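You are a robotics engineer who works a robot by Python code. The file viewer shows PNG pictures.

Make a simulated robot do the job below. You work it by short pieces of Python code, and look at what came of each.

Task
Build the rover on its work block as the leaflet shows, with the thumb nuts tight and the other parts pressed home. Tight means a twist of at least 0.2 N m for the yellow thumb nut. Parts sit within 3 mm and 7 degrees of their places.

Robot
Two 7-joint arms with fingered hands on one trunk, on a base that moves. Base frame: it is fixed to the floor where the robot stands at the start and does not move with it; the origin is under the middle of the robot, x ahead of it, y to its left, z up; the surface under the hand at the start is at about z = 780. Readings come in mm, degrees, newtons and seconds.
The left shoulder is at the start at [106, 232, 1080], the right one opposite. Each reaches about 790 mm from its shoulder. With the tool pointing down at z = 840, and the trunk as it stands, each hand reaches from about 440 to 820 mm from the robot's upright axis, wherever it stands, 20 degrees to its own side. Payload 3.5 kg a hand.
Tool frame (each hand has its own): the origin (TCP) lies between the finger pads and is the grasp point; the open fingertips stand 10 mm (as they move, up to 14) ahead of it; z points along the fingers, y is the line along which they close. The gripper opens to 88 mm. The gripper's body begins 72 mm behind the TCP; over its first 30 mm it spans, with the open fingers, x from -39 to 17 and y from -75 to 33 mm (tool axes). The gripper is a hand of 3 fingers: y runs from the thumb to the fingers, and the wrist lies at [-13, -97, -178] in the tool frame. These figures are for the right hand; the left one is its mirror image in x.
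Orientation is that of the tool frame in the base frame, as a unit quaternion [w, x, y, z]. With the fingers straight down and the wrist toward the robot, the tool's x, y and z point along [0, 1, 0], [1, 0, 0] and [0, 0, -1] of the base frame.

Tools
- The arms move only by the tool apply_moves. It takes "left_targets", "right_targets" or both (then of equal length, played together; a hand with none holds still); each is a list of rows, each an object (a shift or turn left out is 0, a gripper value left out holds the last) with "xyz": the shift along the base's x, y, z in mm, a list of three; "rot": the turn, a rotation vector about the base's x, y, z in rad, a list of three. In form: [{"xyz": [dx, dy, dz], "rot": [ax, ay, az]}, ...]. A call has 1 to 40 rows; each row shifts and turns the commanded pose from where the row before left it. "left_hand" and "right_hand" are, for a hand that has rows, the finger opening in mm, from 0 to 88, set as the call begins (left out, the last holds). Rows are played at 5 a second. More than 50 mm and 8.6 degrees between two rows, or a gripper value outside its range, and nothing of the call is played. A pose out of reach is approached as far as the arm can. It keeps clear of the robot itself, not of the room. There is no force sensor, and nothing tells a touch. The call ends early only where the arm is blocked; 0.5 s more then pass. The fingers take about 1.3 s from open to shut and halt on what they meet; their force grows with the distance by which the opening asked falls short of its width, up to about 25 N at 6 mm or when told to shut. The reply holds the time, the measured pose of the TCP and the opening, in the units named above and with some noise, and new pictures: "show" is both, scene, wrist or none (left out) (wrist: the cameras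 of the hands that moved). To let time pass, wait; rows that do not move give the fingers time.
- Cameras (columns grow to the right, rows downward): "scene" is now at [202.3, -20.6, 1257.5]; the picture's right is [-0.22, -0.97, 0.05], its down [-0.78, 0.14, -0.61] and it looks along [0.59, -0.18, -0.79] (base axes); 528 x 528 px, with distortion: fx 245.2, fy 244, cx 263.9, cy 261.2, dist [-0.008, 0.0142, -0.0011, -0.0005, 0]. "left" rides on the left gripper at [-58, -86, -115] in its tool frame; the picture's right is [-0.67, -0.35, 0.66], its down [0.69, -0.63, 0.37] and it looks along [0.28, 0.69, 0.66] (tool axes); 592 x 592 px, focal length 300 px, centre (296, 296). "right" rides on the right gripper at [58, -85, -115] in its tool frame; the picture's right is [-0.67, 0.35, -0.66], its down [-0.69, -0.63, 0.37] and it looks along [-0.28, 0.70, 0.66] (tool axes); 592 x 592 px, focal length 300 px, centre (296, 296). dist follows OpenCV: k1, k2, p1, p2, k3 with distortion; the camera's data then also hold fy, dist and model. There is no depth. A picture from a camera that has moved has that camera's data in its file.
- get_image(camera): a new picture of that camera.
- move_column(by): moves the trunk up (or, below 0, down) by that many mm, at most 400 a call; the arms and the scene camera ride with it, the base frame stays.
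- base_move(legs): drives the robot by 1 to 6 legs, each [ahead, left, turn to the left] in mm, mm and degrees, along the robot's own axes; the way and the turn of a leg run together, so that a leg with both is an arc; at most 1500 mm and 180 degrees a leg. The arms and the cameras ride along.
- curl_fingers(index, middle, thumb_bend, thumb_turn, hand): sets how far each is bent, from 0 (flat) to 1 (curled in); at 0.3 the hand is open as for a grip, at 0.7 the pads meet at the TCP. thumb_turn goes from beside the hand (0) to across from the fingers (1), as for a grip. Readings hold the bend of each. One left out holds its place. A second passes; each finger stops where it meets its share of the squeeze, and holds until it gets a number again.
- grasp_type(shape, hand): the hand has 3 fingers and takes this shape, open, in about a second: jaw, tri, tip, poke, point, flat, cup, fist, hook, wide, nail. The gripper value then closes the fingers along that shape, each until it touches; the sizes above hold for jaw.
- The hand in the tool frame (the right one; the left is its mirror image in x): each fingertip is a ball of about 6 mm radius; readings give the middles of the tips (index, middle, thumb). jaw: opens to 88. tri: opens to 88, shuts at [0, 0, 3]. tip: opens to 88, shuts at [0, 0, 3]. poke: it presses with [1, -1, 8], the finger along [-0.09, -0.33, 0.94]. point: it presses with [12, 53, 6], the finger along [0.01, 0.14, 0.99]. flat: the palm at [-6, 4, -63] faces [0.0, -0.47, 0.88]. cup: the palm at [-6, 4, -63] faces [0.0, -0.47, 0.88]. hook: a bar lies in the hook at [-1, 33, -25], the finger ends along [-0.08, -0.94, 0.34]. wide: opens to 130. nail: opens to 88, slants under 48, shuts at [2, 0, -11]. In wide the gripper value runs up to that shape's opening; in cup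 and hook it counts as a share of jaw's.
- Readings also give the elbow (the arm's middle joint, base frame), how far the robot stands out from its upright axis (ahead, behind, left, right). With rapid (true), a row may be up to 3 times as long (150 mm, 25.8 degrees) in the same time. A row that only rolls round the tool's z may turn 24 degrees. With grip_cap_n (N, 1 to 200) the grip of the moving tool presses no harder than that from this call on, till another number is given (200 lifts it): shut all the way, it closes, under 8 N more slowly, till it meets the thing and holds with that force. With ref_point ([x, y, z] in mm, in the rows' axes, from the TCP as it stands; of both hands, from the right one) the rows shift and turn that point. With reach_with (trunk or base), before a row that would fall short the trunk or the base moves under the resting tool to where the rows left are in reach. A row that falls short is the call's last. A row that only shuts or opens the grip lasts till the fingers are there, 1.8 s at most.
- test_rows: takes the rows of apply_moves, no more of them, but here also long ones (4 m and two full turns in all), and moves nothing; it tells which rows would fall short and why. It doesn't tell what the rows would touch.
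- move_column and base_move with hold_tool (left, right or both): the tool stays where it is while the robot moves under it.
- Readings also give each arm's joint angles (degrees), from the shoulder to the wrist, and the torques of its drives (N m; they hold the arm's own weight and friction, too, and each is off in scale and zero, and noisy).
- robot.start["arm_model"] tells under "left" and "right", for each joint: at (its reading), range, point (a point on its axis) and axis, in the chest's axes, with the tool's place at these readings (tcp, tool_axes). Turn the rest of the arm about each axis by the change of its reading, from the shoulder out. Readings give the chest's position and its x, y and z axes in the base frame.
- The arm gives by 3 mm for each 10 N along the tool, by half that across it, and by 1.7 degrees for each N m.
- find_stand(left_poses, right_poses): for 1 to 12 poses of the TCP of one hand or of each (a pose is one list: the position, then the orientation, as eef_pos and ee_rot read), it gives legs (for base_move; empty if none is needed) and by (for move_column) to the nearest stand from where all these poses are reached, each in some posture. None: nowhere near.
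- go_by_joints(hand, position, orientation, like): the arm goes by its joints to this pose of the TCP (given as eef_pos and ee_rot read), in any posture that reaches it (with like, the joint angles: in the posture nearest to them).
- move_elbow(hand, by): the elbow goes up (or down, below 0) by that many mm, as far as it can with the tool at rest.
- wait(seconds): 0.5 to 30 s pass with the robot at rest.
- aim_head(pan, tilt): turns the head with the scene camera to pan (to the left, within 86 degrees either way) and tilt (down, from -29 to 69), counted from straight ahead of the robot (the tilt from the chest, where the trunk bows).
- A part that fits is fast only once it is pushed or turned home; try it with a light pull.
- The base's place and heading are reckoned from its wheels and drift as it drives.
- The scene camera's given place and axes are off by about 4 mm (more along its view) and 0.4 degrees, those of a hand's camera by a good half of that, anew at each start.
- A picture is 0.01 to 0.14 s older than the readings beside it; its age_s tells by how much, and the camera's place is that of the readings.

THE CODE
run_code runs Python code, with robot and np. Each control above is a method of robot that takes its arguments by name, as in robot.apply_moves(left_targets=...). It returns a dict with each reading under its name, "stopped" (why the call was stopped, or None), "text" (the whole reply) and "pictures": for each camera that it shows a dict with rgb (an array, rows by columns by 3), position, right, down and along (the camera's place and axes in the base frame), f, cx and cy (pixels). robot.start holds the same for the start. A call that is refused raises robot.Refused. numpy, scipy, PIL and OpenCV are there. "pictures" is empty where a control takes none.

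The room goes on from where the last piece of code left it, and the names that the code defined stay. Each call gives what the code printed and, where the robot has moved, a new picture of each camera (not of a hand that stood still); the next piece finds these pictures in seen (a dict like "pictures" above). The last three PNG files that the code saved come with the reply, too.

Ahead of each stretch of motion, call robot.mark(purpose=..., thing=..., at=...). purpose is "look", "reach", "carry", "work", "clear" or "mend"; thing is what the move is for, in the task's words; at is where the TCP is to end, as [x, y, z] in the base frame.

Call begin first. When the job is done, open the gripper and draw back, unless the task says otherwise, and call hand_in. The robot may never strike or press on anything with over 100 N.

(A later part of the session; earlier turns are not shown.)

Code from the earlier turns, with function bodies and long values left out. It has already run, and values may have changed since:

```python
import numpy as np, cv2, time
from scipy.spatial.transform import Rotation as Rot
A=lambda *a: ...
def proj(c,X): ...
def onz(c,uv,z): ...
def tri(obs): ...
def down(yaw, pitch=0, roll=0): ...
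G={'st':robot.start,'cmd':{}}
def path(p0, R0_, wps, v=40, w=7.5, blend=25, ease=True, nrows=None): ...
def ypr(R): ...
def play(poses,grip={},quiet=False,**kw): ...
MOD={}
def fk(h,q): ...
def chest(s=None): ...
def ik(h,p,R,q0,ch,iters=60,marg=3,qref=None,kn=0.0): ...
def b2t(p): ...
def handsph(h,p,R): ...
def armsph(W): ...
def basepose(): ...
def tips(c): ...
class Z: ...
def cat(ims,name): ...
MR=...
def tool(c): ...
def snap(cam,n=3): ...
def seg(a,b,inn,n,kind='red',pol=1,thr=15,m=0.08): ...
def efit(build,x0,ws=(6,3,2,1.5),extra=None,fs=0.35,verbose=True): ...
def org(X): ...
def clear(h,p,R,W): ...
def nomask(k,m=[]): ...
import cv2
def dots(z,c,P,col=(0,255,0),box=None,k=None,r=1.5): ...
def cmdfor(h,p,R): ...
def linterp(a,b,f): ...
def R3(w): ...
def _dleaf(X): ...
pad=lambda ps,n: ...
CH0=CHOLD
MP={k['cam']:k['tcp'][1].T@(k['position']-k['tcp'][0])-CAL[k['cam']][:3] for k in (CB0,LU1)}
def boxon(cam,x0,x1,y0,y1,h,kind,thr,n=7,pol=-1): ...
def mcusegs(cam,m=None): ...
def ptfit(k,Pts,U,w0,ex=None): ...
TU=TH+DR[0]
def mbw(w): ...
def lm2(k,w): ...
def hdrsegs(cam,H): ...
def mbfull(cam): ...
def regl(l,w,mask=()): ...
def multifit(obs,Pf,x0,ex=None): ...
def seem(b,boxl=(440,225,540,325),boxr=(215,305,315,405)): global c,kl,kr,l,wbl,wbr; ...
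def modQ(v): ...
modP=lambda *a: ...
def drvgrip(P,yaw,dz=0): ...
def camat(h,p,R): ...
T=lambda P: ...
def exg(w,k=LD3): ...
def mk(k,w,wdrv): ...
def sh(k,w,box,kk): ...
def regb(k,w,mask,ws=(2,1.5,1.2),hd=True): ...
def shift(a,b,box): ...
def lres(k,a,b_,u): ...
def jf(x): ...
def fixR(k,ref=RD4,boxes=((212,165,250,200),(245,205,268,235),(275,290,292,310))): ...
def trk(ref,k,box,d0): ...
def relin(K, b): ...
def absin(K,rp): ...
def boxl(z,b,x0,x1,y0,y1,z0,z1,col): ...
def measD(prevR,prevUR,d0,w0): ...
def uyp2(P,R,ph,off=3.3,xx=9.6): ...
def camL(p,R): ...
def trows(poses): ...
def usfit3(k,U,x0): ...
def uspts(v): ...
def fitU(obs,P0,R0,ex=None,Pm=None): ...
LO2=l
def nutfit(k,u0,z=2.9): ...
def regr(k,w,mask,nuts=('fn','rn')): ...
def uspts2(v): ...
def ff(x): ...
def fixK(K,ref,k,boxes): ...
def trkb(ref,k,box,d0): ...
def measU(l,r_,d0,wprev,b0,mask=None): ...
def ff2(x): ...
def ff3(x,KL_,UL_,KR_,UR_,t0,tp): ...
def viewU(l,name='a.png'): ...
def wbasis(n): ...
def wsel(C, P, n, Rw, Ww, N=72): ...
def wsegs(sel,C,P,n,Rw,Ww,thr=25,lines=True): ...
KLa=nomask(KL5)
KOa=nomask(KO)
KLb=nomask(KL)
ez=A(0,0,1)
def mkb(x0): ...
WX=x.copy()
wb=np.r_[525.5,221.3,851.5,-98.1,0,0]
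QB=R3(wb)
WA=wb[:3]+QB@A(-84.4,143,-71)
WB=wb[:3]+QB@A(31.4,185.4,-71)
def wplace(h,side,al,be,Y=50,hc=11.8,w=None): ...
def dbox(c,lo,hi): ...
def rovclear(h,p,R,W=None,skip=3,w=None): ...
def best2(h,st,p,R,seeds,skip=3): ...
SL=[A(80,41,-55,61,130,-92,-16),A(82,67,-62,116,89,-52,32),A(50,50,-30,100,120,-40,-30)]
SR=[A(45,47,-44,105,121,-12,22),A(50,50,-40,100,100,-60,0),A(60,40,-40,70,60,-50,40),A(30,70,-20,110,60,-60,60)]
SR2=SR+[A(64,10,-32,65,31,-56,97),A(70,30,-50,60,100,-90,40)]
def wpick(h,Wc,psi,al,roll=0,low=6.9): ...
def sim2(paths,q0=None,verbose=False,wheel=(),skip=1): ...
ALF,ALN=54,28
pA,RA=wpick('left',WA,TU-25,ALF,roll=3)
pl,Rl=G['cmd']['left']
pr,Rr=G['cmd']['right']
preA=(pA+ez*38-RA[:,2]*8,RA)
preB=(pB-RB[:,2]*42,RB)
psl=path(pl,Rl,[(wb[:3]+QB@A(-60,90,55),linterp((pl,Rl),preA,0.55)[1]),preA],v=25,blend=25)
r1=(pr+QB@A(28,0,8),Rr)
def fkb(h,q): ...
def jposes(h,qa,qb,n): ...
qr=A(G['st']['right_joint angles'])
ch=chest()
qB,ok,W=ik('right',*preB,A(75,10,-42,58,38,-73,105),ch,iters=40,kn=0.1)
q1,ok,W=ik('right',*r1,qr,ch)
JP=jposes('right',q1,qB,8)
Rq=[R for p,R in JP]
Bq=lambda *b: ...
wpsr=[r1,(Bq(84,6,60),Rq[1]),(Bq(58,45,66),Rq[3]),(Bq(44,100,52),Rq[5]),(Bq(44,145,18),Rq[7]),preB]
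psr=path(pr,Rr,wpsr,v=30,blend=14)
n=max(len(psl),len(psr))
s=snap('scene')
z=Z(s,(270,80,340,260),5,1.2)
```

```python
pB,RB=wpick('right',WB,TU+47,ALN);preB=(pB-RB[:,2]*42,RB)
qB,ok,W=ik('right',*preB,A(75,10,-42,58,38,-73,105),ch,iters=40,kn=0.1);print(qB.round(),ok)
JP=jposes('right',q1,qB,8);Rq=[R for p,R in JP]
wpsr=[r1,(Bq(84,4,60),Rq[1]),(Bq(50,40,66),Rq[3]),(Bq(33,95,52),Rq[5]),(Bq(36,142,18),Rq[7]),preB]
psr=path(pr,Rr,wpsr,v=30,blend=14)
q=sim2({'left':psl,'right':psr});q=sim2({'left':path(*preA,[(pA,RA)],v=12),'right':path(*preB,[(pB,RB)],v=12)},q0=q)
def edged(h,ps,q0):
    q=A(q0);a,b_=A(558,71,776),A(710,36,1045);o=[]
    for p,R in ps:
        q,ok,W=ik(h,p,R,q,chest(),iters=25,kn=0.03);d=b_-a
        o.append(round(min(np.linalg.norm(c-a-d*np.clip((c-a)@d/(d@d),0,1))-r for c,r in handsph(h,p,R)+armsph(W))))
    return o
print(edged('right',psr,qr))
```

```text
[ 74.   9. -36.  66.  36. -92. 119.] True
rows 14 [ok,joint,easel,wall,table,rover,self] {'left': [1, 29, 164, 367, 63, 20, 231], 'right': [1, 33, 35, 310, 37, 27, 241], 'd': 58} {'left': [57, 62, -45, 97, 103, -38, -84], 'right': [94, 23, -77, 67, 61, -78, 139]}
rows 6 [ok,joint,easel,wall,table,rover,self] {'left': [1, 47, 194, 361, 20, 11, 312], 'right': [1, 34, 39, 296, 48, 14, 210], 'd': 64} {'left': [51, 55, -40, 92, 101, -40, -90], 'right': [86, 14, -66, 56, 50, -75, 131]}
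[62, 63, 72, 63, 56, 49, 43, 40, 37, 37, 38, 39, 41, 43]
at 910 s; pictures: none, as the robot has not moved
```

```python
robot.mark(purpose='clear',thing='ultrasonic sensor',at=[float(v) for v in r1[0]])
r=play({'right':[(pr,Rr),(pr+QB@A(1,0,0),Rr),(pr+QB@A(7,0,1.5),Rr)]},{'right':56},grip_cap_n=25)
pr2,Rr2=G['cmd']['right']
psr=path(pr2,Rr2,wpsr,v=30,blend=14)
psl=path(pl,Rl,[(wb[:3]+QB@A(-60,90,55),linterp((pl,Rl),preA,0.55)[1]),preA],v=25,blend=25,nrows=len(psr))
LS=snap('left');viewU(LS,'c.png')
robot.mark(purpose='reach',thing='the two wheels',at=[float(v) for v in pB])
r=play({'left':psl,'right':psr},{'left':78,'right':78},grip_cap_n=25)
l=snap('left');r_=snap('right');LW1,RW1=l,r_
```

```text
t=912.5 right p=[512.4 146.5 872.3] ypr=[-9.2  3.4 83.8] err=[-0.3 -0.1  1.1] rerr=[-0.1 -0.   0.1] w=55.5 q=[44, 48, -42, 105, 122, -14, 22] stop=None
shifts [[-1.5, -0.8799999952316284]]
0.999 {'ktB': array([-1.5,  0. ]), 'ktA': array([-0.8,  0.1]), 'kbB': array([-1.6, -0. ]), 'kbA': array([-0.9,  0.1])}
ptfit [53.57 -0.23 -6.48  0.25 -0.   -0.12] 0.46
t=916.7 left p=[671.6 290.6 838. ] ypr=[-122.4   -2.6   53.8] err=[0.6 1.1 0.2] rerr=[-0.2  0.4  0.2] w=77.9 q=[61, 65, -52, 98, 105, -32, -86] stop=None
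t=916.7 right p=[687.8 151.5 831.3] ypr=[-50.4  -0.1  27.8] err=[-1.3  0.2 -0.1] rerr=[-0.1  0.2  0.2] w=77.7 q=[120, 19, -122, 68, 82, -49, 151] stop=None
at 917 s; pictures: scene, right, left, c.png
```

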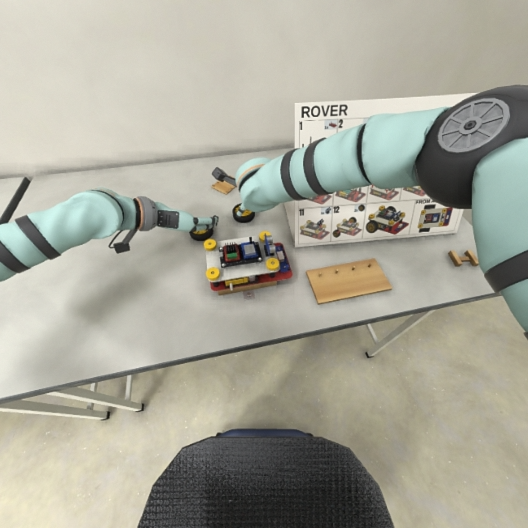

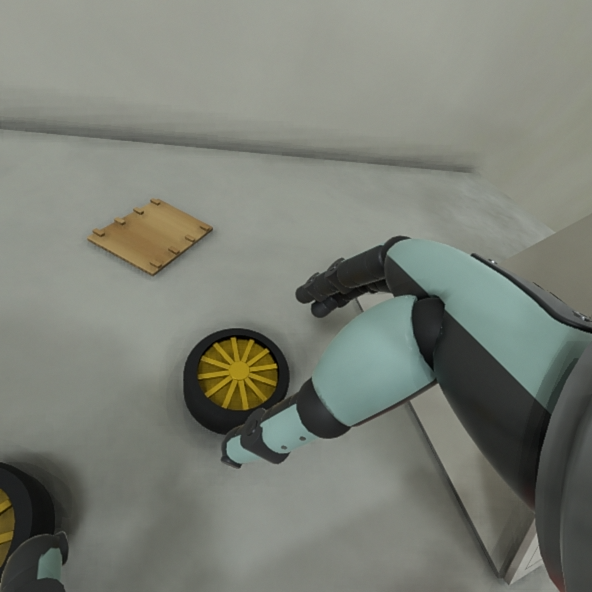

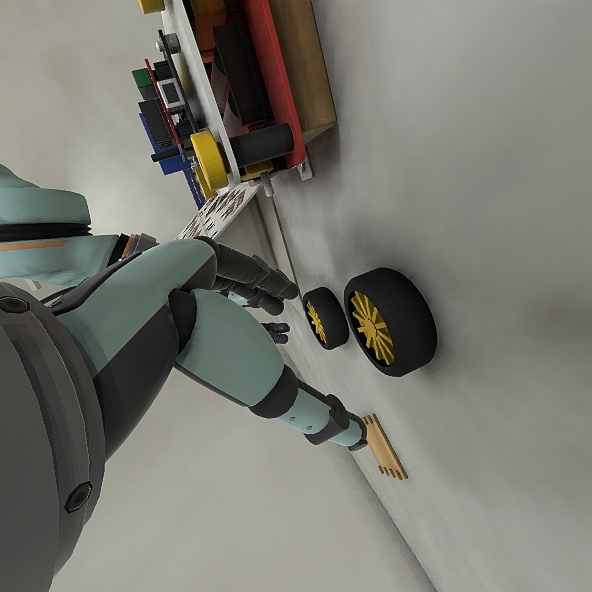

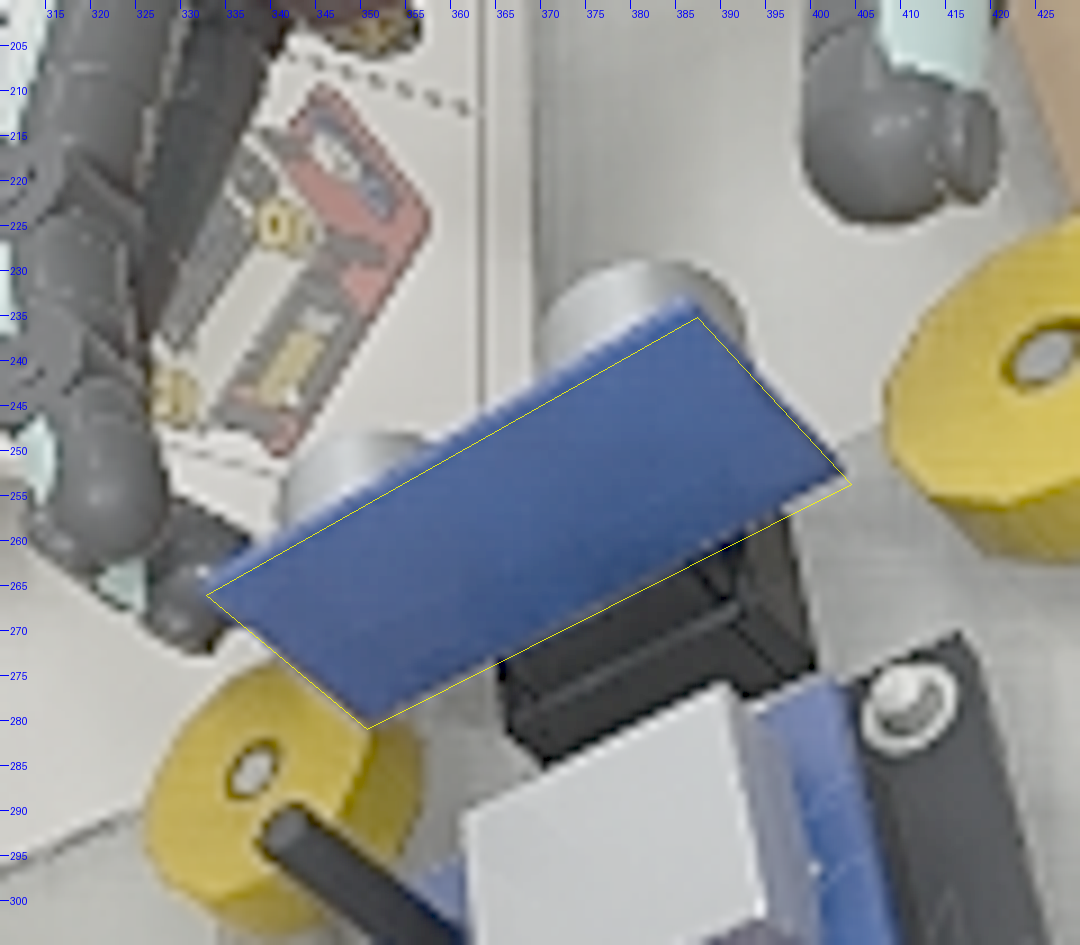

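```python
def wfit(k,P0,n0,Rw,Ww,mask=(),free='P',ws=(6,4,2.5,1.5),ex=None,thr=20):
    k=nomask(k,list(mask));a,b,n0=wbasis(n0)
    def un(x):
        n=n0+a*x[3]/57.3+b*x[4]/57.3;return P0+x[:3],n/np.linalg.norm(n),Rw+x[5],Ww+x[6]
    x=np.zeros(7);wt=A([0,0,0]+[0 if 'n' in free else 30]*2+[0 if 'R' in free else 30,0 if 'W' in free else 30])
    for w_ in (ws[:2],ws[2:]):
        sl=wsel(k['position'],*un(x))
        x=efit(lambda x:[(k,wsegs(sl,k['position'],*un(x),thr=thr))],x,ws=w_,extra=lambda x:np.r_[x*wt,ex(*un(x)) if ex else []],verbose=w_==ws[2:])
    G['wsl']=sl;return un(x)
def wshow(k,P,n,Rw,Ww,box,kk,gain=2):
    z=Z(k,box,kk,gain)
    for s_ in wsegs(wsel(k['position'],P,n,Rw,Ww),k['position'],P,n,Rw,Ww): dots(z,k,s_[0],(255,0,0),box=box[:2],k=kk,r=1.2)
    return z
print(proj(LW1,WA+ez*18),proj(RW1,WB+ez*18))
PA0=onz(LW1,(370,329),798.5)-ez*18;PB0=onz(RW1,(239,370.5),798.5)-ez*18;print(PA0,PB0)
fa=wfit(LW1,PA0,ez,29.7,18.1,free='PW',ws=(10,6,3,1.5));print(fa)
fb=wfit(RW1,PB0,ez,29.7,18.1,mask=[[(215,440),(255,400),(300,380),(320,470),(220,470)]],free='P');print(fb)
cat([wshow(LW1,*fa,(335,255,445,385),7,2.3).im,wshow(RW1,*fb,(175,318,300,448),7,2.3).im],'a.png')
```

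```text
[373.39 328.43] [237.91 365.44]
[680.64 279.94 780.5 ] [701.49 164.67 780.5 ]
fit [-2.93  5.73  0.89  0.    0.    0.    1.44] n 68 / 78 med 0.19 sd [0.13 0.25 0.18 0.01 0.01 0.01 0.11]
(array([677.7 , 285.67, 781.39]), array([-0.,  0.,  1.]), np.float64(29.70000138633147), np.float64(19.543155857893098))
fit [ 0.58 -0.78 -2.65  0.   -0.    0.   -0.  ] n 57 / 77 med 0.15 sd [0.11 0.06 0.19 0.01 0.01 0.01 0.01]
(array([702.07, 163.89, 777.85]), array([0., 0., 1.]), np.float64(29.700417739398528), np.float64(18.099314566204026))
at 917 s; pictures: a.png
```

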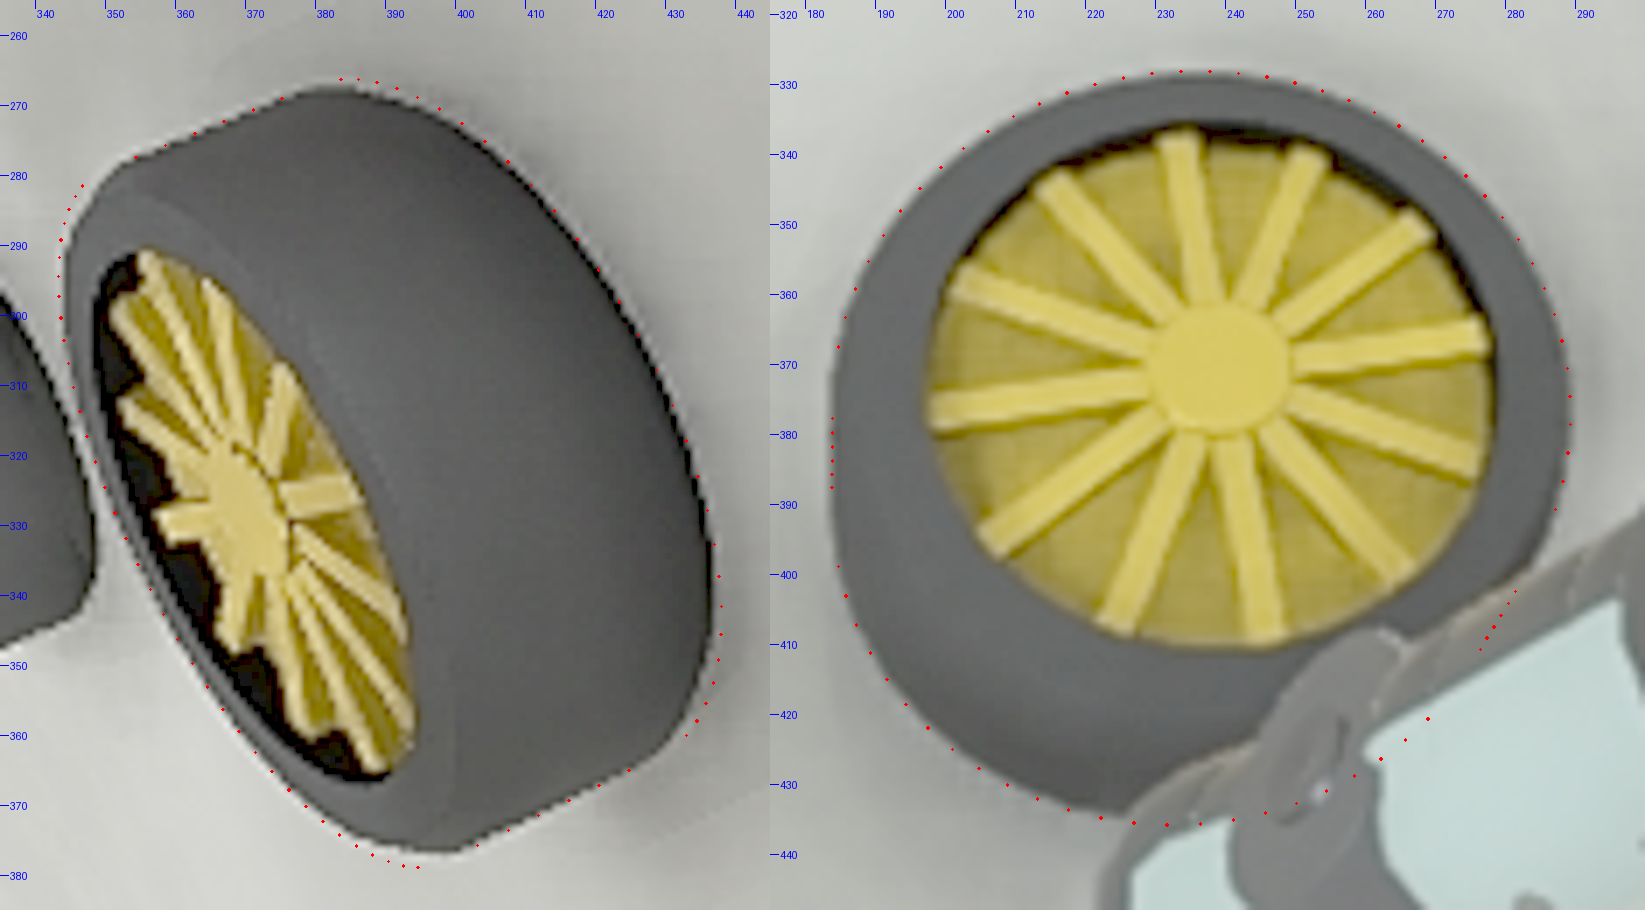

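```python
WR={'rho':3.0}
def wsegs(sel,C,P,n,Rw,Ww,thr=20,lines=True,rho=None):
    rho=WR['rho'] if rho is None else rho
    a,b,n=wbasis(n);o=[];cen=P+n*Ww/2;r_=Rw-rho
    for t,hh in zip(sel,(rho,Ww-rho)):
        if len(t)==0: continue
        d=np.cos(t)[:,None]*a+np.sin(t)[:,None]*b;tt=-np.sin(t)[:,None]*a+np.cos(t)[:,None]*b;X=P+n*hh+r_*d
        m=np.cross(tt,X-C);m/=np.linalg.norm(m,axis=1)[:,None];m*=np.sign(((X-cen)*m).sum(1))[:,None];X=X+rho*m
        o.append((X,X-0.3*m,X+0.3*tt,'gray',-1,thr))
    if lines:
        v=C-P;h=v@n;w=v-h*n;rr=np.linalg.norm(w)
        if rr>Rw*1.3:
            w/=rr;u=np.cross(n,w);c_=Rw/rr;s__=np.sqrt(1-c_*c_)
            for sg in (-1,1):
                d=w*c_+u*s__*sg;o.append(seg(P+Rw*d+n*rho,P+Rw*d+n*(Ww-rho),-d,8,'gray',-1,thr,m=0.1))
    return o
mTB=[[(215,440),(255,400),(300,380),(320,470),(220,470)]]
views=[(KOa,0),(KLa,1),(KLb,1),(nomask(LW1,[[(330,300),(350,300),(354,345),(330,350)]]),2),(nomask(RW1,mTB),3)]
def Pv(x,i): return [A(x[0],x[1],x[4]),A(x[2],x[3],x[4]),x[5:8],x[8:11]][i]
def mkb(x0):
    sels=[wsel(k['position'],Pv(x0,i),ez,x0[11],x0[12]) for k,i in views]
    return lambda x:[(k,wsegs(sl,k['position'],Pv(x,i),ez,x[11],x[12],rho=x[13])) for (k,i),sl in zip(views,sels)]
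x=np.r_[WX[:4],-71.5,fa[0]-ez*0.7,fb[0]-ez,29.8,21,3]
for ws in ((3,2),(1.5,1.2)): x=efit(mkb(x),x,ws=ws,extra=lambda x:A([(x[4]+71.3)*2]))
WRr,WWw,WR['rho']=x[11:14];PAw,PBw=x[5:8],x[8:11]
cat([wshow(LW1,PAw,ez,WRr,WWw,(335,255,445,385),7,2.3).im,wshow(RW1,PBw,ez,WRr,WWw,(175,318,300,448),7,2.3).im],'a.png')
for k,u,P in ((LW1,(370,328.5),PAw),(RW1,(239.2,370.6),PBw)):
    for hh in (18,19,20,21): print(hh,(onz(k,u,P[2]+hh)-P).round(1))
```

```text
fit [-84.77 139.96  29.44 182.24 -71.3  676.99 287.17 779.68 700.55 164.93 778.97  29.43  23.73   5.41] n 374 / 407 med 0.08 sd [0.04 0.19 0.14 0.22 0.15 0.09 0.18 0.15 0.12 0.07 0.22 0.03 0.21 0.21]
fit [-84.77 139.96  29.44 182.23 -71.3  676.99 287.17 779.68 700.55 164.93 778.98  29.43  23.73   5.41] n 374 / 407 med 0.08 sd [0.04 0.19 0.14 0.22 0.15 0.09 0.18 0.15 0.12 0.07 0.22 0.03 0.21 0.21]
18 [ 4.1 -8.9 18. ]
19 [ 3.1 -6.6 19. ]
20 [ 2.  -4.3 20. ]
21 [ 0.9 -2.  21. ]
18 [ 1.5 -0.8 18. ]
19 [ 1.1 -0.5 19. ]
20 [ 0.6 -0.2 20. ]
21 [ 0.2  0.1 21. ]
at 917 s; pictures: a.png
```

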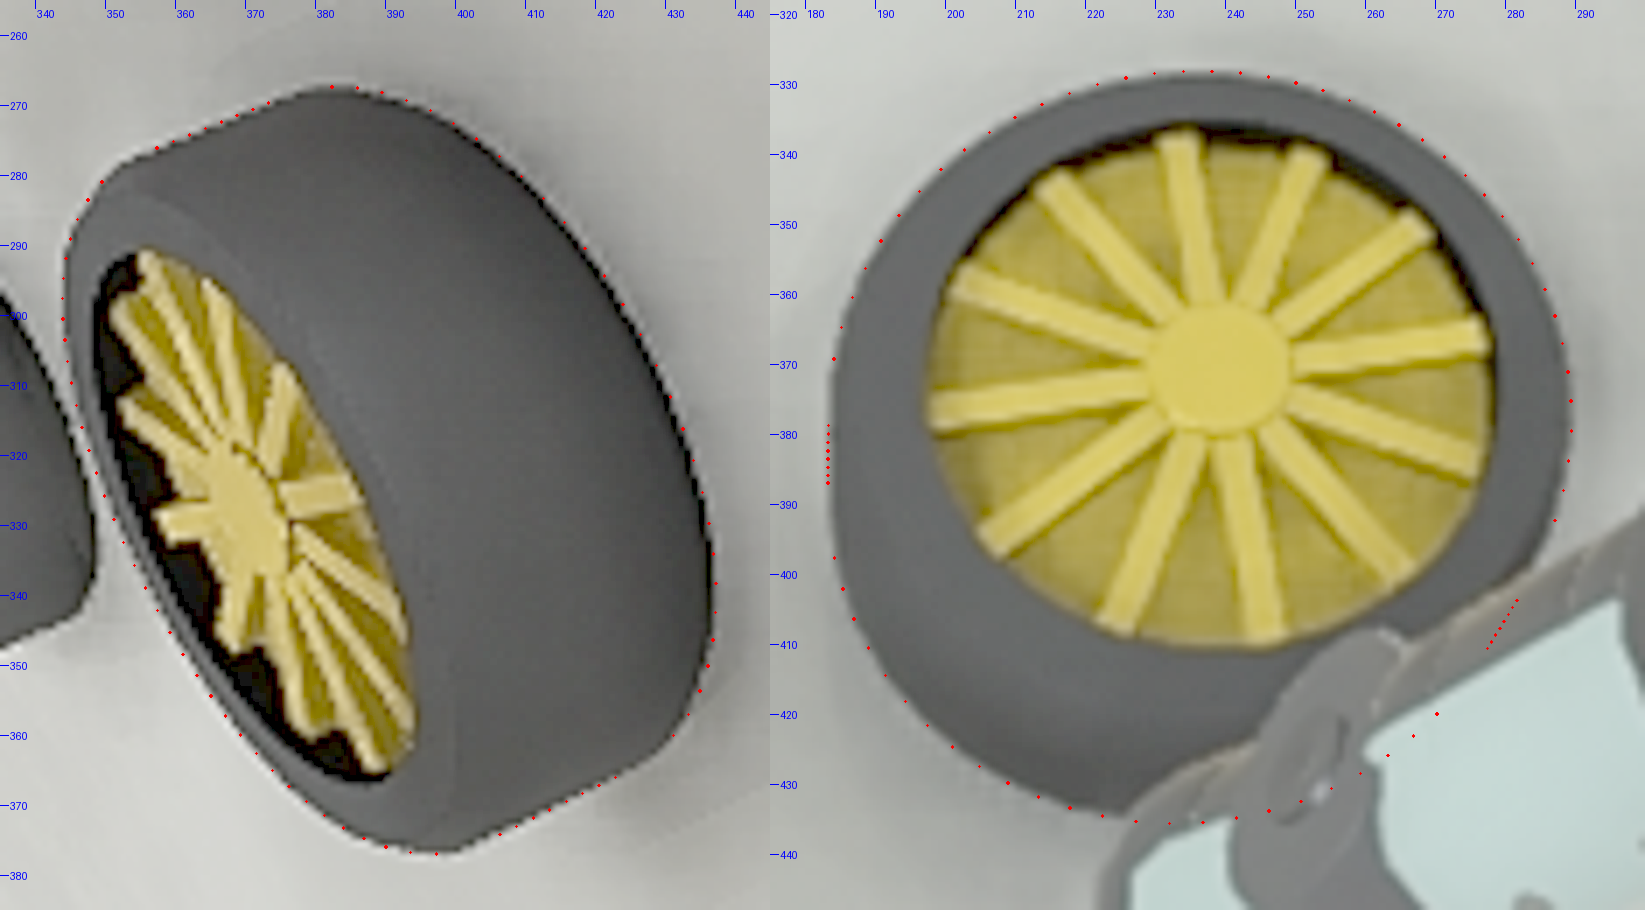

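```python
pA,RA=wpick('left',A(PAw[0],PAw[1],780),TU-30,ALF,roll=2,low=7.3);pB,RB=wpick('right',A(PBw[0],PBw[1],779.3),TU+47,ALN,low=8.7)
cl,cr=cmdfor('left',pA,RA),cmdfor('right',pB,RB)
psl=path(*G['cmd']['left'],[(cl[0]+ez*20,cl[1]),(cl[0]+ez*0.8,cl[1])],v=11,blend=6);psr=path(*G['cmd']['right'],[(cr[0]-RB[:,2]*20,cr[1]),(cr[0]+ez*0.5,cr[1])],v=11,blend=6,nrows=len(psl))
q=sim2({'left':psl,'right':psr})
r=play({'left':psl,'right':psr},grip_cap_n=25)
l=snap('left');r_=snap('right');LW2,RW2=l,r_
print(tips(l)-PAw,tips(r_)-PBw)
```

```text
rows 6 [ok,joint,easel,wall,table,rover,self] {'left': [1, 48, 198, 364, 18, 16, 310], 'right': [1, 22, 39, 300, 49, 13, 210], 'd': 69} {'left': [51, 54, -38, 89, 112, -45, -101], 'right': [100, 17, -94, 57, 66, -64, 143]}
t=918.3 left p=[675.8 288.9 794.7] ypr=[-127.6   -2.4   54.1] err=[ 1.7  1.2 -0.2] rerr=[0.1 0.1 0.1] w=77.9 q=[55, 58, -46, 90, 117, -38, -104] stop=None
t=918.3 right p=[700.1 165.  795.8] ypr=[-50.9   0.2  27.8] err=[-1.4  0.6  0.3] rerr=[-0.4  0.2 -0.1] w=77.7 q=[114, 13, -122, 58, 81, -49, 150] stop=None
[[-29.68 -32.66   8.1 ]
 [-22.13 -39.04  18.84]
 [ 27.32  37.24  15.62]] [[ 32.3  -30.49  16.05]
 [ 22.4  -39.86   9.67]
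 [-29.01  36.29  15.33]]
at 918 s; pictures: scene, right, left
```

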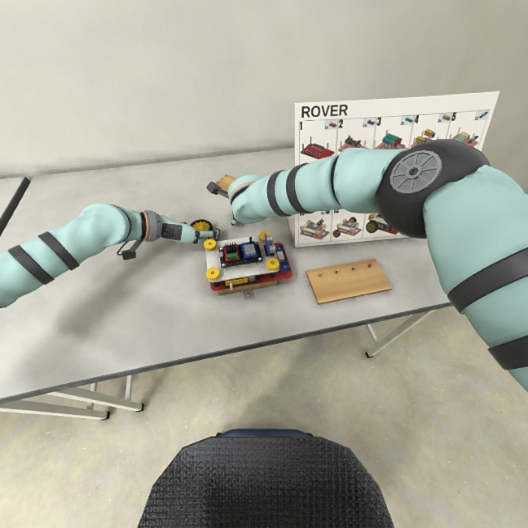

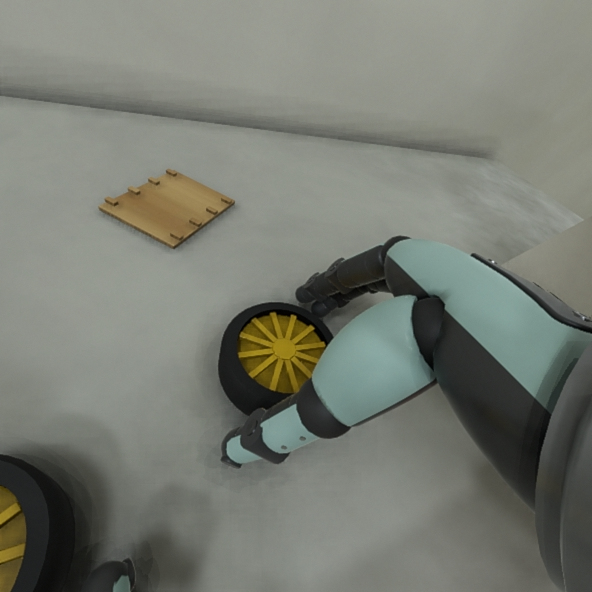

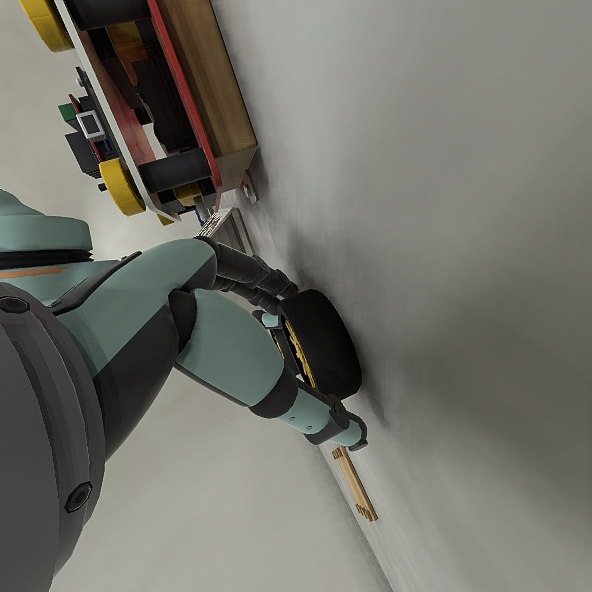

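```python
mLW=[[(200,200),(303,283),(285,315),(312,388),(345,400),(340,420),(200,420)]]
mRW=[[(215,440),(255,405),(300,385),(312,365),(335,335),(310,318),(292,300),(300,280),(400,250),(400,470),(220,470)]]
fa=wfit(LW2,PAw,ez,WRr,WWw,mask=mLW,ws=(4,3,2,1.5),thr=12);fb=wfit(RW2,PBw,ez,WRr,WWw,mask=mRW,ws=(4,3,2,1.5))
print(fa[0],fb[0])
for k,f in ((LW2,fa),(RW2,fb)):
    t=tips(k)-f[0];print(t.round(1),'mid',(((t[0]+t[1])/2+t[2])/2).round(1))
cat([wshow(LW2,*fa,(260,270,390,420),6,2.3).im,wshow(RW2,*fb,(205,285,355,435),6,2.3).im],'a.png')
```

```text
fit [ 0.36 -1.06 -0.86 -0.    0.    0.    0.  ] n 34 / 81 med 0.15 sd [0.13 0.32 0.12 0.01 0.01 0.01 0.01]
fit [ 0.47  0.51 -0.15  0.   -0.   -0.    0.  ] n 39 / 80 med 0.07 sd [0.14 0.08 0.22 0.01 0.01 0.01 0.01]
[677.34 286.11 778.82] [701.02 165.45 778.82]
[[-30.  -31.6   9. ]
 [-22.5 -38.   19.7]
 [ 27.   38.3  16.5]] mid [ 0.3  1.8 15.4]
[[ 31.8 -31.   16.2]
 [ 21.9 -40.4   9.8]
 [-29.5  35.8  15.5]] mid [-1.3  0.  14.2]
at 918 s; pictures: a.png
```

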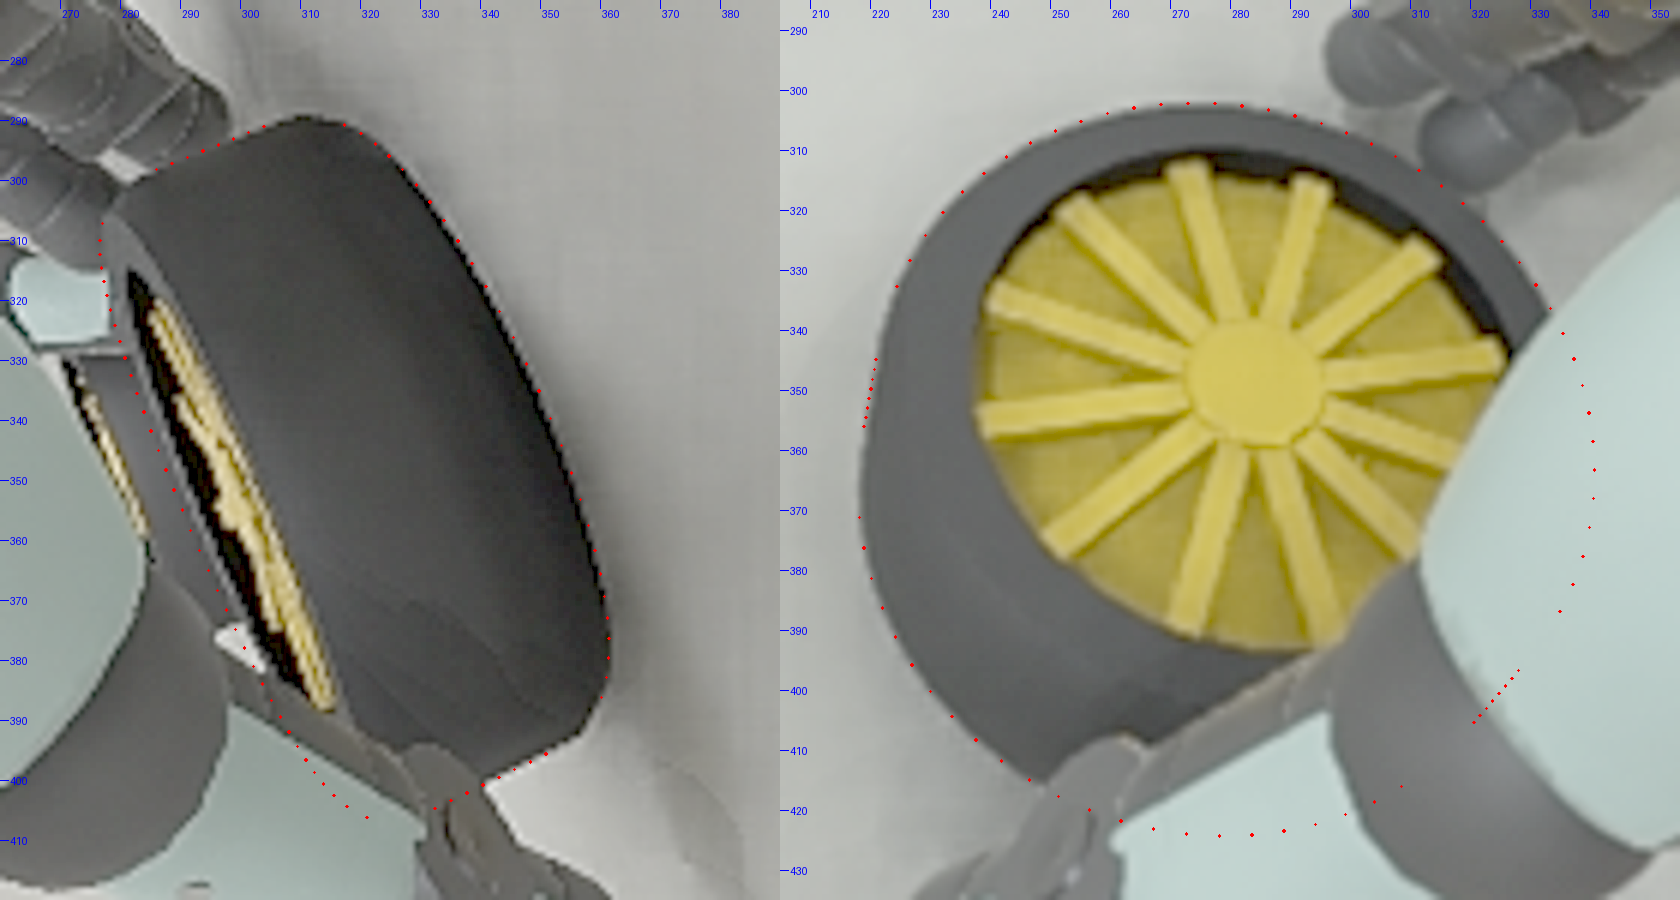

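```python
pl,Rl=G['cmd']['left'];pr,Rr=G['cmd']['right']
r=play({'left':[(pl+A(-0.2,-1.2,-1.3),Rl)]*2,'right':[(pr+A(1.0,0,-1.1),Rr)]*2},{'left':49,'right':49},grip_cap_n=22)
print(r['left_fingertips'],r['right_fingertips'])
l=snap('left');r_=snap('right');LW3,RW3=l,r_
cat([wshow(LW3,*fa,(260,270,390,420),6,2.3).im,wshow(RW3,*fb,(205,285,355,435),6,2.3).im],'a.png')
```

```text
t=919.1 left p=[675.5 287.4 793.7] ypr=[-127.7   -2.4   54.3] err=[1.5 0.9 0.1] rerr=[-0.  -0.   0.1] w=56.9 q=[55, 58, -46, 90, 117, -38, -104] stop=None
t=919.1 right p=[702.1 165.5 794.2] ypr=[-50.8   0.3  27.8] err=[-0.4  1.  -0.2] rerr=[-0.5  0.2  0. ] w=57.6 q=[113, 12, -121, 57, 81, -49, 149] stop=None
[[-5.7, 33.8, 4.1], [8.4, 34.9, 2.9], [0.4, -33.7, 3.1]] [[4.2, 34.9, 4.0], [-8.5, 33.8, 3.6], [-0.5, -34.5, 1.6]]
at 919 s; pictures: scene, right, left, a.png
```

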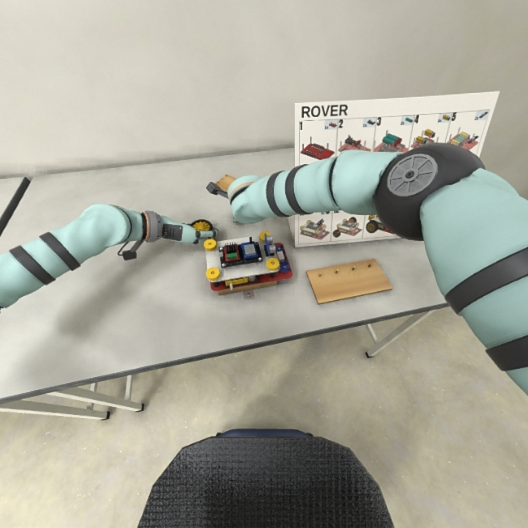

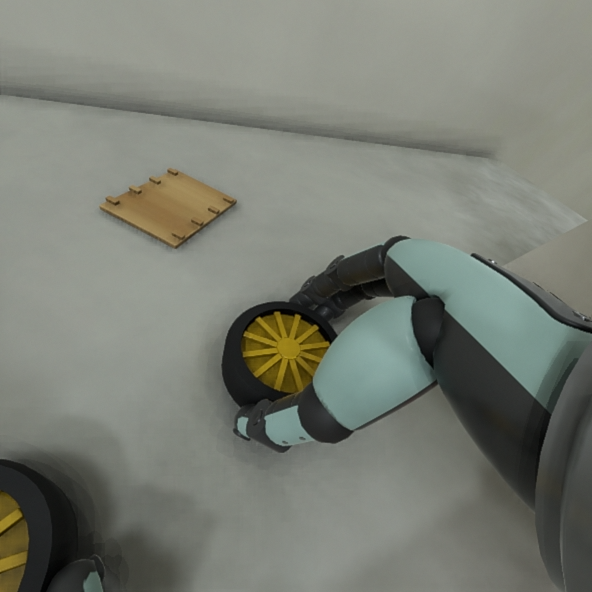

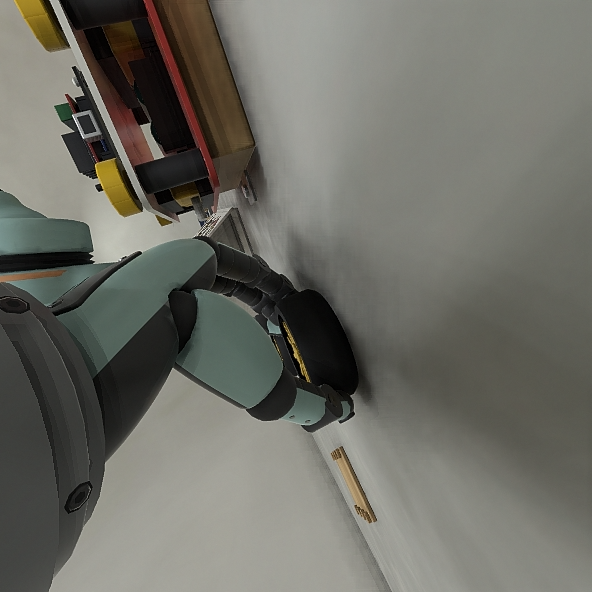

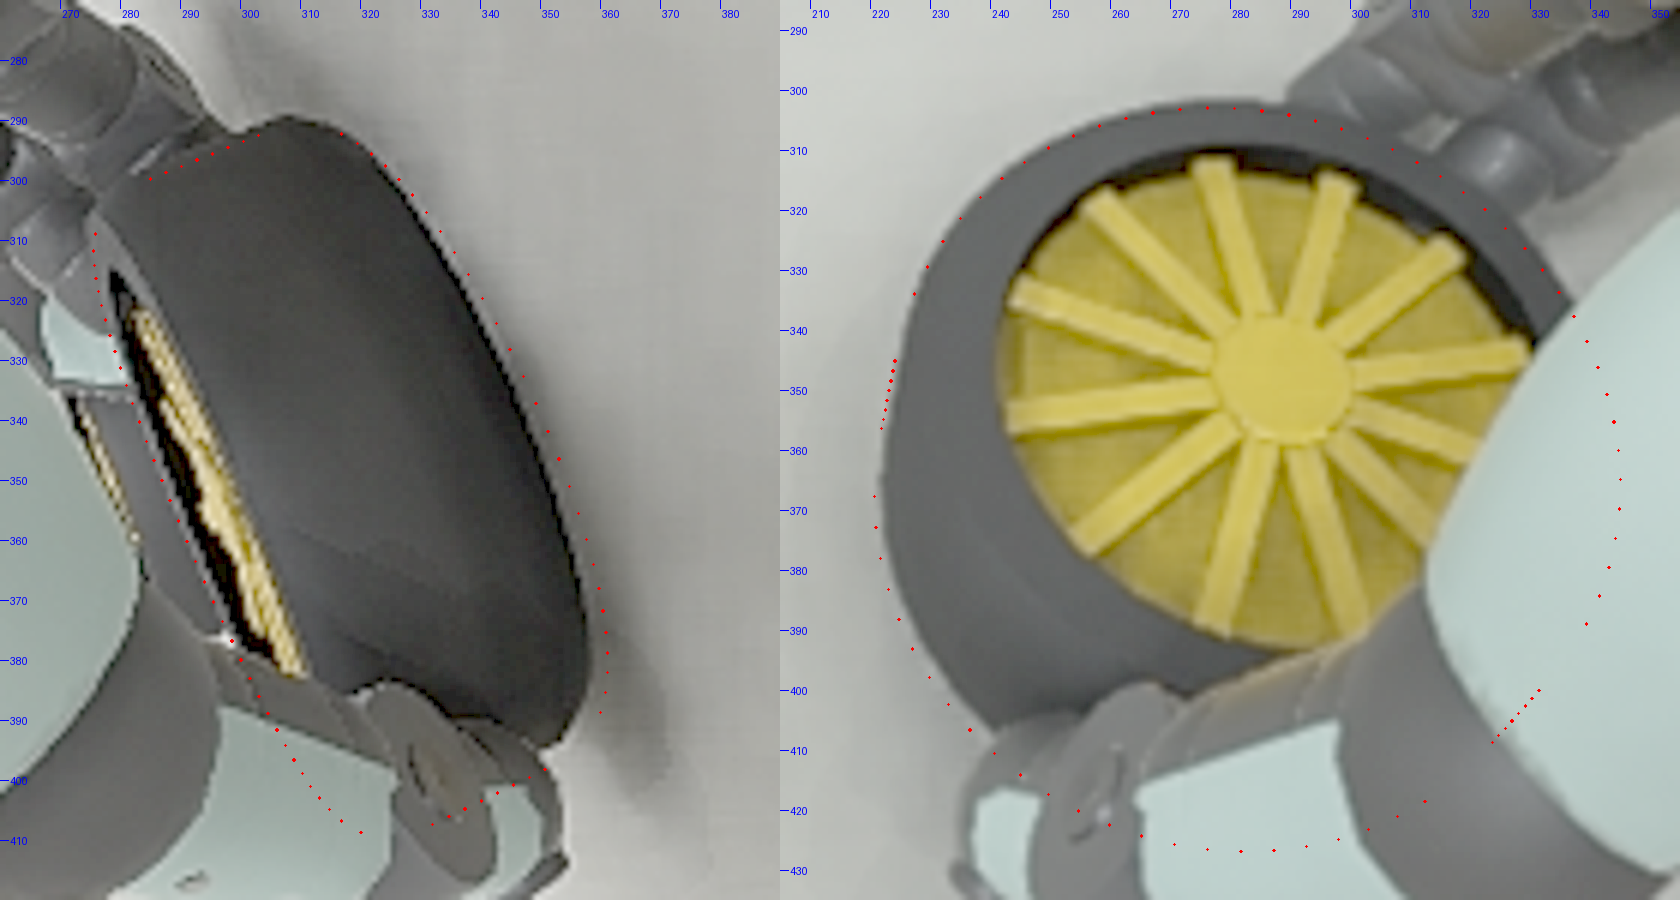

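```python
mLW=[[(200,200),(303,283),(283,315),(310,384),(345,386),(360,395),(360,420),(200,420)]]
mRW=[[(215,440),(240,402),(262,395),(300,388),(312,365),(337,333),(325,318),(288,298),(300,280),(400,250),(400,470),(220,470)]]
fa=wfit(LW3,fa[0],ez,WRr,WWw,mask=mLW,ws=(4,3,2,1.5),thr=12);fb=wfit(RW3,fb[0],ez,WRr,WWw,mask=mRW,ws=(4,3,2,1.5))
def inh(k,f): p,R=tool(k);return R.T@(f[0]-p),R.T@f[1]
hL,hR=inh(LW3,fa),inh(RW3,fb);print(hL,hR)
def wtool(hw,side,be,P,w=None):
    # tool pose for wheel inner-face centre P (board frame), outer normal side*Y, pinch axis turned be about the axle
    w=wb if w is None else w
    pw,nw=hw;y=A(0,1,0)-nw*nw[1];y/=np.linalg.norm(y);M=np.stack([nw,y,np.cross(nw,y)],1)
    n=A(0,side,0);yy=Rot.from_euler('Y',be,degrees=True).as_matrix()@A(side,0,0);R=np.stack([n,yy,np.cross(n,yy)],1)@M.T
    return w[:3]+R3(w)@(A(P)-R@pw),R3(w)@R
SH=A(-27.5,60.1,-31.8)
pF,RF=wtool(hL,1,-5,(SH[0],66,SH[2]));pN,RN=wtool(hR,-1,-25,(SH[0],-67,SH[2]))
print(best2('left',basepose(),pF,RF,SL[:1]),best2('right',basepose(),pN,RN,SR))
MW=np.float32([(215,360),(230,315),(270,295),(300,285),(390,232),(592,325),(592,592),(535,520),(440,390),(345,445),(280,455),(230,440)])
def camX(h,p,R):
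    M=R@MR[h];d=dict(RW3 if h=='right' else LW3);d['position']=p+R@MP[h];d['right'],d['down'],d['along']=M.T;d.pop('tcp',None);return d
tg=[Bq(SH[0],60,SH[2])]+[Bq(SH[0]+29*np.cos(a),68,SH[2]+29*np.sin(a)) for a in np.radians([40,90,140,180])]+[Bq(-37,20,0),Bq(-58,36,3)]
qF=ik('left',pF,RF,SL[0],chest(),kn=0.3);SLs=handsph('left',pF,RF)+armsph(qF[2])[:6]+[(pF,32)]
cl_=QB.T@(camX('left',pF,RF)['position']-wb[:3]);print('left cam',cl_.round())
rs=np.random.RandomState(1);C_=[]
for i in range(6000):
    b=A(rs.uniform(-10,110),rs.uniform(-70,120),rs.uniform(45,110));R=down(rs.uniform(-20,90),rs.uniform(-35,15),rs.uniform(-25,25));p=Bq(*b);k=camX('right',p,R);cb=QB.T@(k['position']-wb[:3])
    if (62-cb[1])/(cb[2]+32)>0.42: continue
    u=proj(k,A(tg));vis=min(-cv2.pointPolygonTest(MW,(float(a),float(b_)),True) for a,b_ in u);inn=min(u.min(),592-u.max())
    if vis<8 or inn<40: continue
    d1=(cl_-SH)[[0,2]];d2=(cb-SH)[[0,2]];an=np.degrees(np.arccos(d1@d2/np.linalg.norm(d1)/np.linalg.norm(d2)))
    S=handsph('right',p,R)+[(p,33)];dl=min(np.linalg.norm(a-b_)-ra-rb for a,ra in S for b_,rb in SLs)
    if an<45 or dl<18 or clear('right',p,R,None)[0]<30: continue
    C_.append((np.linalg.norm(cb-SH),b.round(),ypr(R).round(),cb.round(),round(an),round(dl),round(vis),p,R))
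C_.sort(key=lambda c:c[0]);print(len(C_))
for c_ in C_[:25]: print(round(c_[0]),*c_[1:7],best2('right',basepose(),c_[7],c_[8],SR2[1:],0))
```

```text
fit [-2.62  2.77  1.95 -0.    0.    0.   -0.  ] n 28 / 81 med 0.1 sd [0.42 1.1  0.37 0.01 0.01 0.01 0.01]
fit [ 0.55 -0.61  0.44  0.   -0.    0.   -0.  ] n 36 / 81 med 0.09 sd [0.16 0.09 0.24 0.01 0.01 0.01 0.01]
(array([-11.38,  -0.16,   6.39]), array([ 0.81, -0.04, -0.58])) (array([-7.7 ,  0.09, 12.84]), array([ 0.47,  0.01, -0.88]))
None (17, 17, [213, 584, 41], 45, 66, [75, 29, -80, 127, 39, -93, 8])
left cam [-122.  102.   86.]
952
217 [69. 60. 52.] [  5. -17. -13.] [  1. -10. 171.] 47 43 98 (40, 53, [84, 393, 161], 250, 36, [100, 30, -67, 79, 100, -106, 72])
223 [63. 93. 48.] [ 38. -15. -11.] [ 48.  -2. 169.] 59 23 88 (40, 51, [83, 374, 159], 253, 54, [95, 28, -59, 70, 98, -94, 27])
228 [ 65. 100.  51.] [ 33. -26.  -5.] [ 34.  32. 186.] 54 22 93 (40, 42, [80, 351, 156], 219, 61, [101, 19, -58, 49, 108, -105, 27])
231 [38. 44. 49.] [ 15. -23.  -1.] [ -3. -11. 187.] 45 28 29 (35, 51, [114, 400, 155], 246, 23, [99, 28, -65, 73, 111, -103, 62])
232 [ 75. 106.  62.] [ 35. -17. -14.] [ 51.  10. 181.] 59 39 126 (40, 50, [75, 361, 172], 246, 74, [98, 27, -59, 66, 98, -97, 26])
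232 [ 63. 111.  51.] [ 51. -11.  -9.] [ 81.  13. 168.] 67 24 96 (40, 50, [69, 364, 164], 251, 70, [92, 27, -52, 65, 101, -90, 5])
232 [58. 26. 51.] [  1. -29.  -3.] [ -2.  -5. 190.] 45 51 75 (26, 47, [96, 410, 153], 248, 14, [101, 30, -67, 75, 117, -111, 80])
233 [84. 84. 50.] [ 49. -29. -17.] [ 61.  -7. 172.] 62 32 103 (40, 49, [78, 387, 151], 241, 51, [99, 26, -64, 67, 105, -104, 15])
233 [70. 67. 60.] [ 29. -30. -13.] [ 18.  -2. 188.] 50 33 91 (40, 47, [96, 384, 161], 226, 47, [104, 24, -67, 63, 112, -111, 40])
234 [46. 86. 62.] [ 38. -19. -10.] [ 27.  -2. 187.] 53 21 61 (40, 48, [105, 376, 170], 237, 61, [99, 25, -60, 66, 103, -99, 29])
234 [51. 91. 55.] [  7. -31.   3.] [  5.  65. 200.] 47 22 58 (36, 36, [77, 342, 155], 203, 58, [103, 15, -58, 38, 114, -112, 55])
234 [48. 61. 45.] [ 16. -19.   9.] [ 30.   8. 189.] 53 25 30 (40, 54, [87, 383, 153], 261, 34, [94, 31, -59, 72, 108, -96, 58])
234 [67. 89. 49.] [19. -4.  7.] [ 64.   0. 175.] 62 33 78 (40, 58, [68, 372, 163], 275, 52, [87, 35, -53, 80, 94, -83, 47])
234 [70. 61. 45.] [ 28. -29.   1.] [ 37.  13. 188.] 55 33 72 (40, 47, [85, 380, 147], 239, 34, [99, 25, -62, 60, 117, -108, 42])
234 [81. 56. 60.] [  9. -13.  -9.] [ 25. -23. 181.] 53 58 107 (40, 58, [80, 402, 172], 257, 40, [97, 36, -65, 86, 98, -102, 69])
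234 [59. 69. 63.] [ 21. -24. -10.] [ 10.  -1. 191.] 48 34 76 (40, 49, [100, 382, 169], 235, 50, [102, 26, -65, 67, 108, -106, 50])
235 [75. 25. 63.] [-17. -35.  -8.] [  1.  26. 199.] 46 71 123 (35, 35, [78, 406, 161], 240, 27, [107, 30, -76, 68, 129, -116, 93])
235 [42. 47. 47.] [  4. -34.  13.] [ 13.  39. 199.] 49 29 32 (36, 41, [81, 382, 143], 243, 24, [98, 26, -62, 60, 123, -108, 73])
235 [52. 96. 57.] [ 31. -14.  -0.] [ 42.  16. 188.] 56 21 65 (40, 49, [85, 360, 169], 249, 63, [95, 26, -55, 64, 103, -94, 33])
235 [56. 68. 52.] [  8. -12.   7.] [ 30.   1. 188.] 53 31 47 (40, 57, [82, 385, 163], 271, 43, [92, 34, -58, 80, 99, -92, 67])
235 [57. 36. 50.] [  0. -31.   5.] [ 12.  16. 196.] 49 46 63 (29, 44, [84, 398, 150], 252, 17, [100, 31, -66, 70, 120, -107, 78])
236 [74. 48. 53.] [  7. -28.  -1.] [ 22.  10. 193.] 51 52 91 (40, 48, [77, 390, 156], 249, 28, [101, 30, -67, 69, 116, -108, 67])
236 [52. 90. 55.] [ 25. -31.   3.] [ 16.  50. 200.] 49 18 57 (34, 34, [82, 347, 156], 198, 57, [104, 13, -56, 36, 114, -112, 37])
236 [70. 58. 57.] [  6. -10.  -2.] [ 27. -21. 183.] 53 48 78 (40, 56, [83, 401, 171], 264, 38, [94, 37, -61, 88, 95, -97, 73])
237 [59. 66. 49.] [ 46. -22.  -8.] [ 49. -17. 179.] 59 27 51 (40, 51, [99, 398, 156], 249, 40, [97, 28, -61, 71, 108, -100, 23])
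at 919 s; pictures: none, as the robot has not moved
```

```python
fa=(A(676.8,286.3,779.6),ez,WRr,WWw);hL=inh(LW3,fa);print(hL)
ch=chest();shL=ch[0]+ch[1]@MOD['left']['pt'][1]
for be in (-25,-15,-5,5):
    pF,RF=wtool(hL,1,be,(SH[0],64.5,SH[2]));q,ok,W=ik('left',pF,RF,SL[0],ch,kn=0.3);print(be,(QB.T@(pF-wb[:3])).round(),np.linalg.norm(W[5]-shL).round(),ok,q.round(),clear('left',pF,RF,W).round(),'cam',(QB.T@(camX('left',pF,RF)['position']-wb[:3])).round())
print(ch[0],CH0[0])
```

```text
(array([-10.43,   0.66,   9.67]), array([ 0.81, -0.04, -0.58]))
-25 [-28.  79. -30.] 592.0 True [  82.   19.   -6.   11.  138. -132.  -26.] [139. 256.  50.] cam [-159.  102.   49.]
-15 [-28.  79. -30.] 589.0 True [  81.   20.  -16.   21.  138. -129.  -17.] [132. 255.  60.] cam [-143.  102.   71.]
-5 [-28.  79. -30.] 589.0 True [  83.   20.  -22.   22.  136. -129.  -11.] [126. 256.  68.] cam [-123.  102.   89.]
5 [-27.  79. -30.] 591.0 True [  88.   18.  -26.   15.  131. -129.   -9.] [120. 256.  68.] cam [-101.  102.  104.]
[  67.9  322.6 1067. ] [  49.     1.  1067.5]
at 919 s; pictures: none, as the robot has not moved
```

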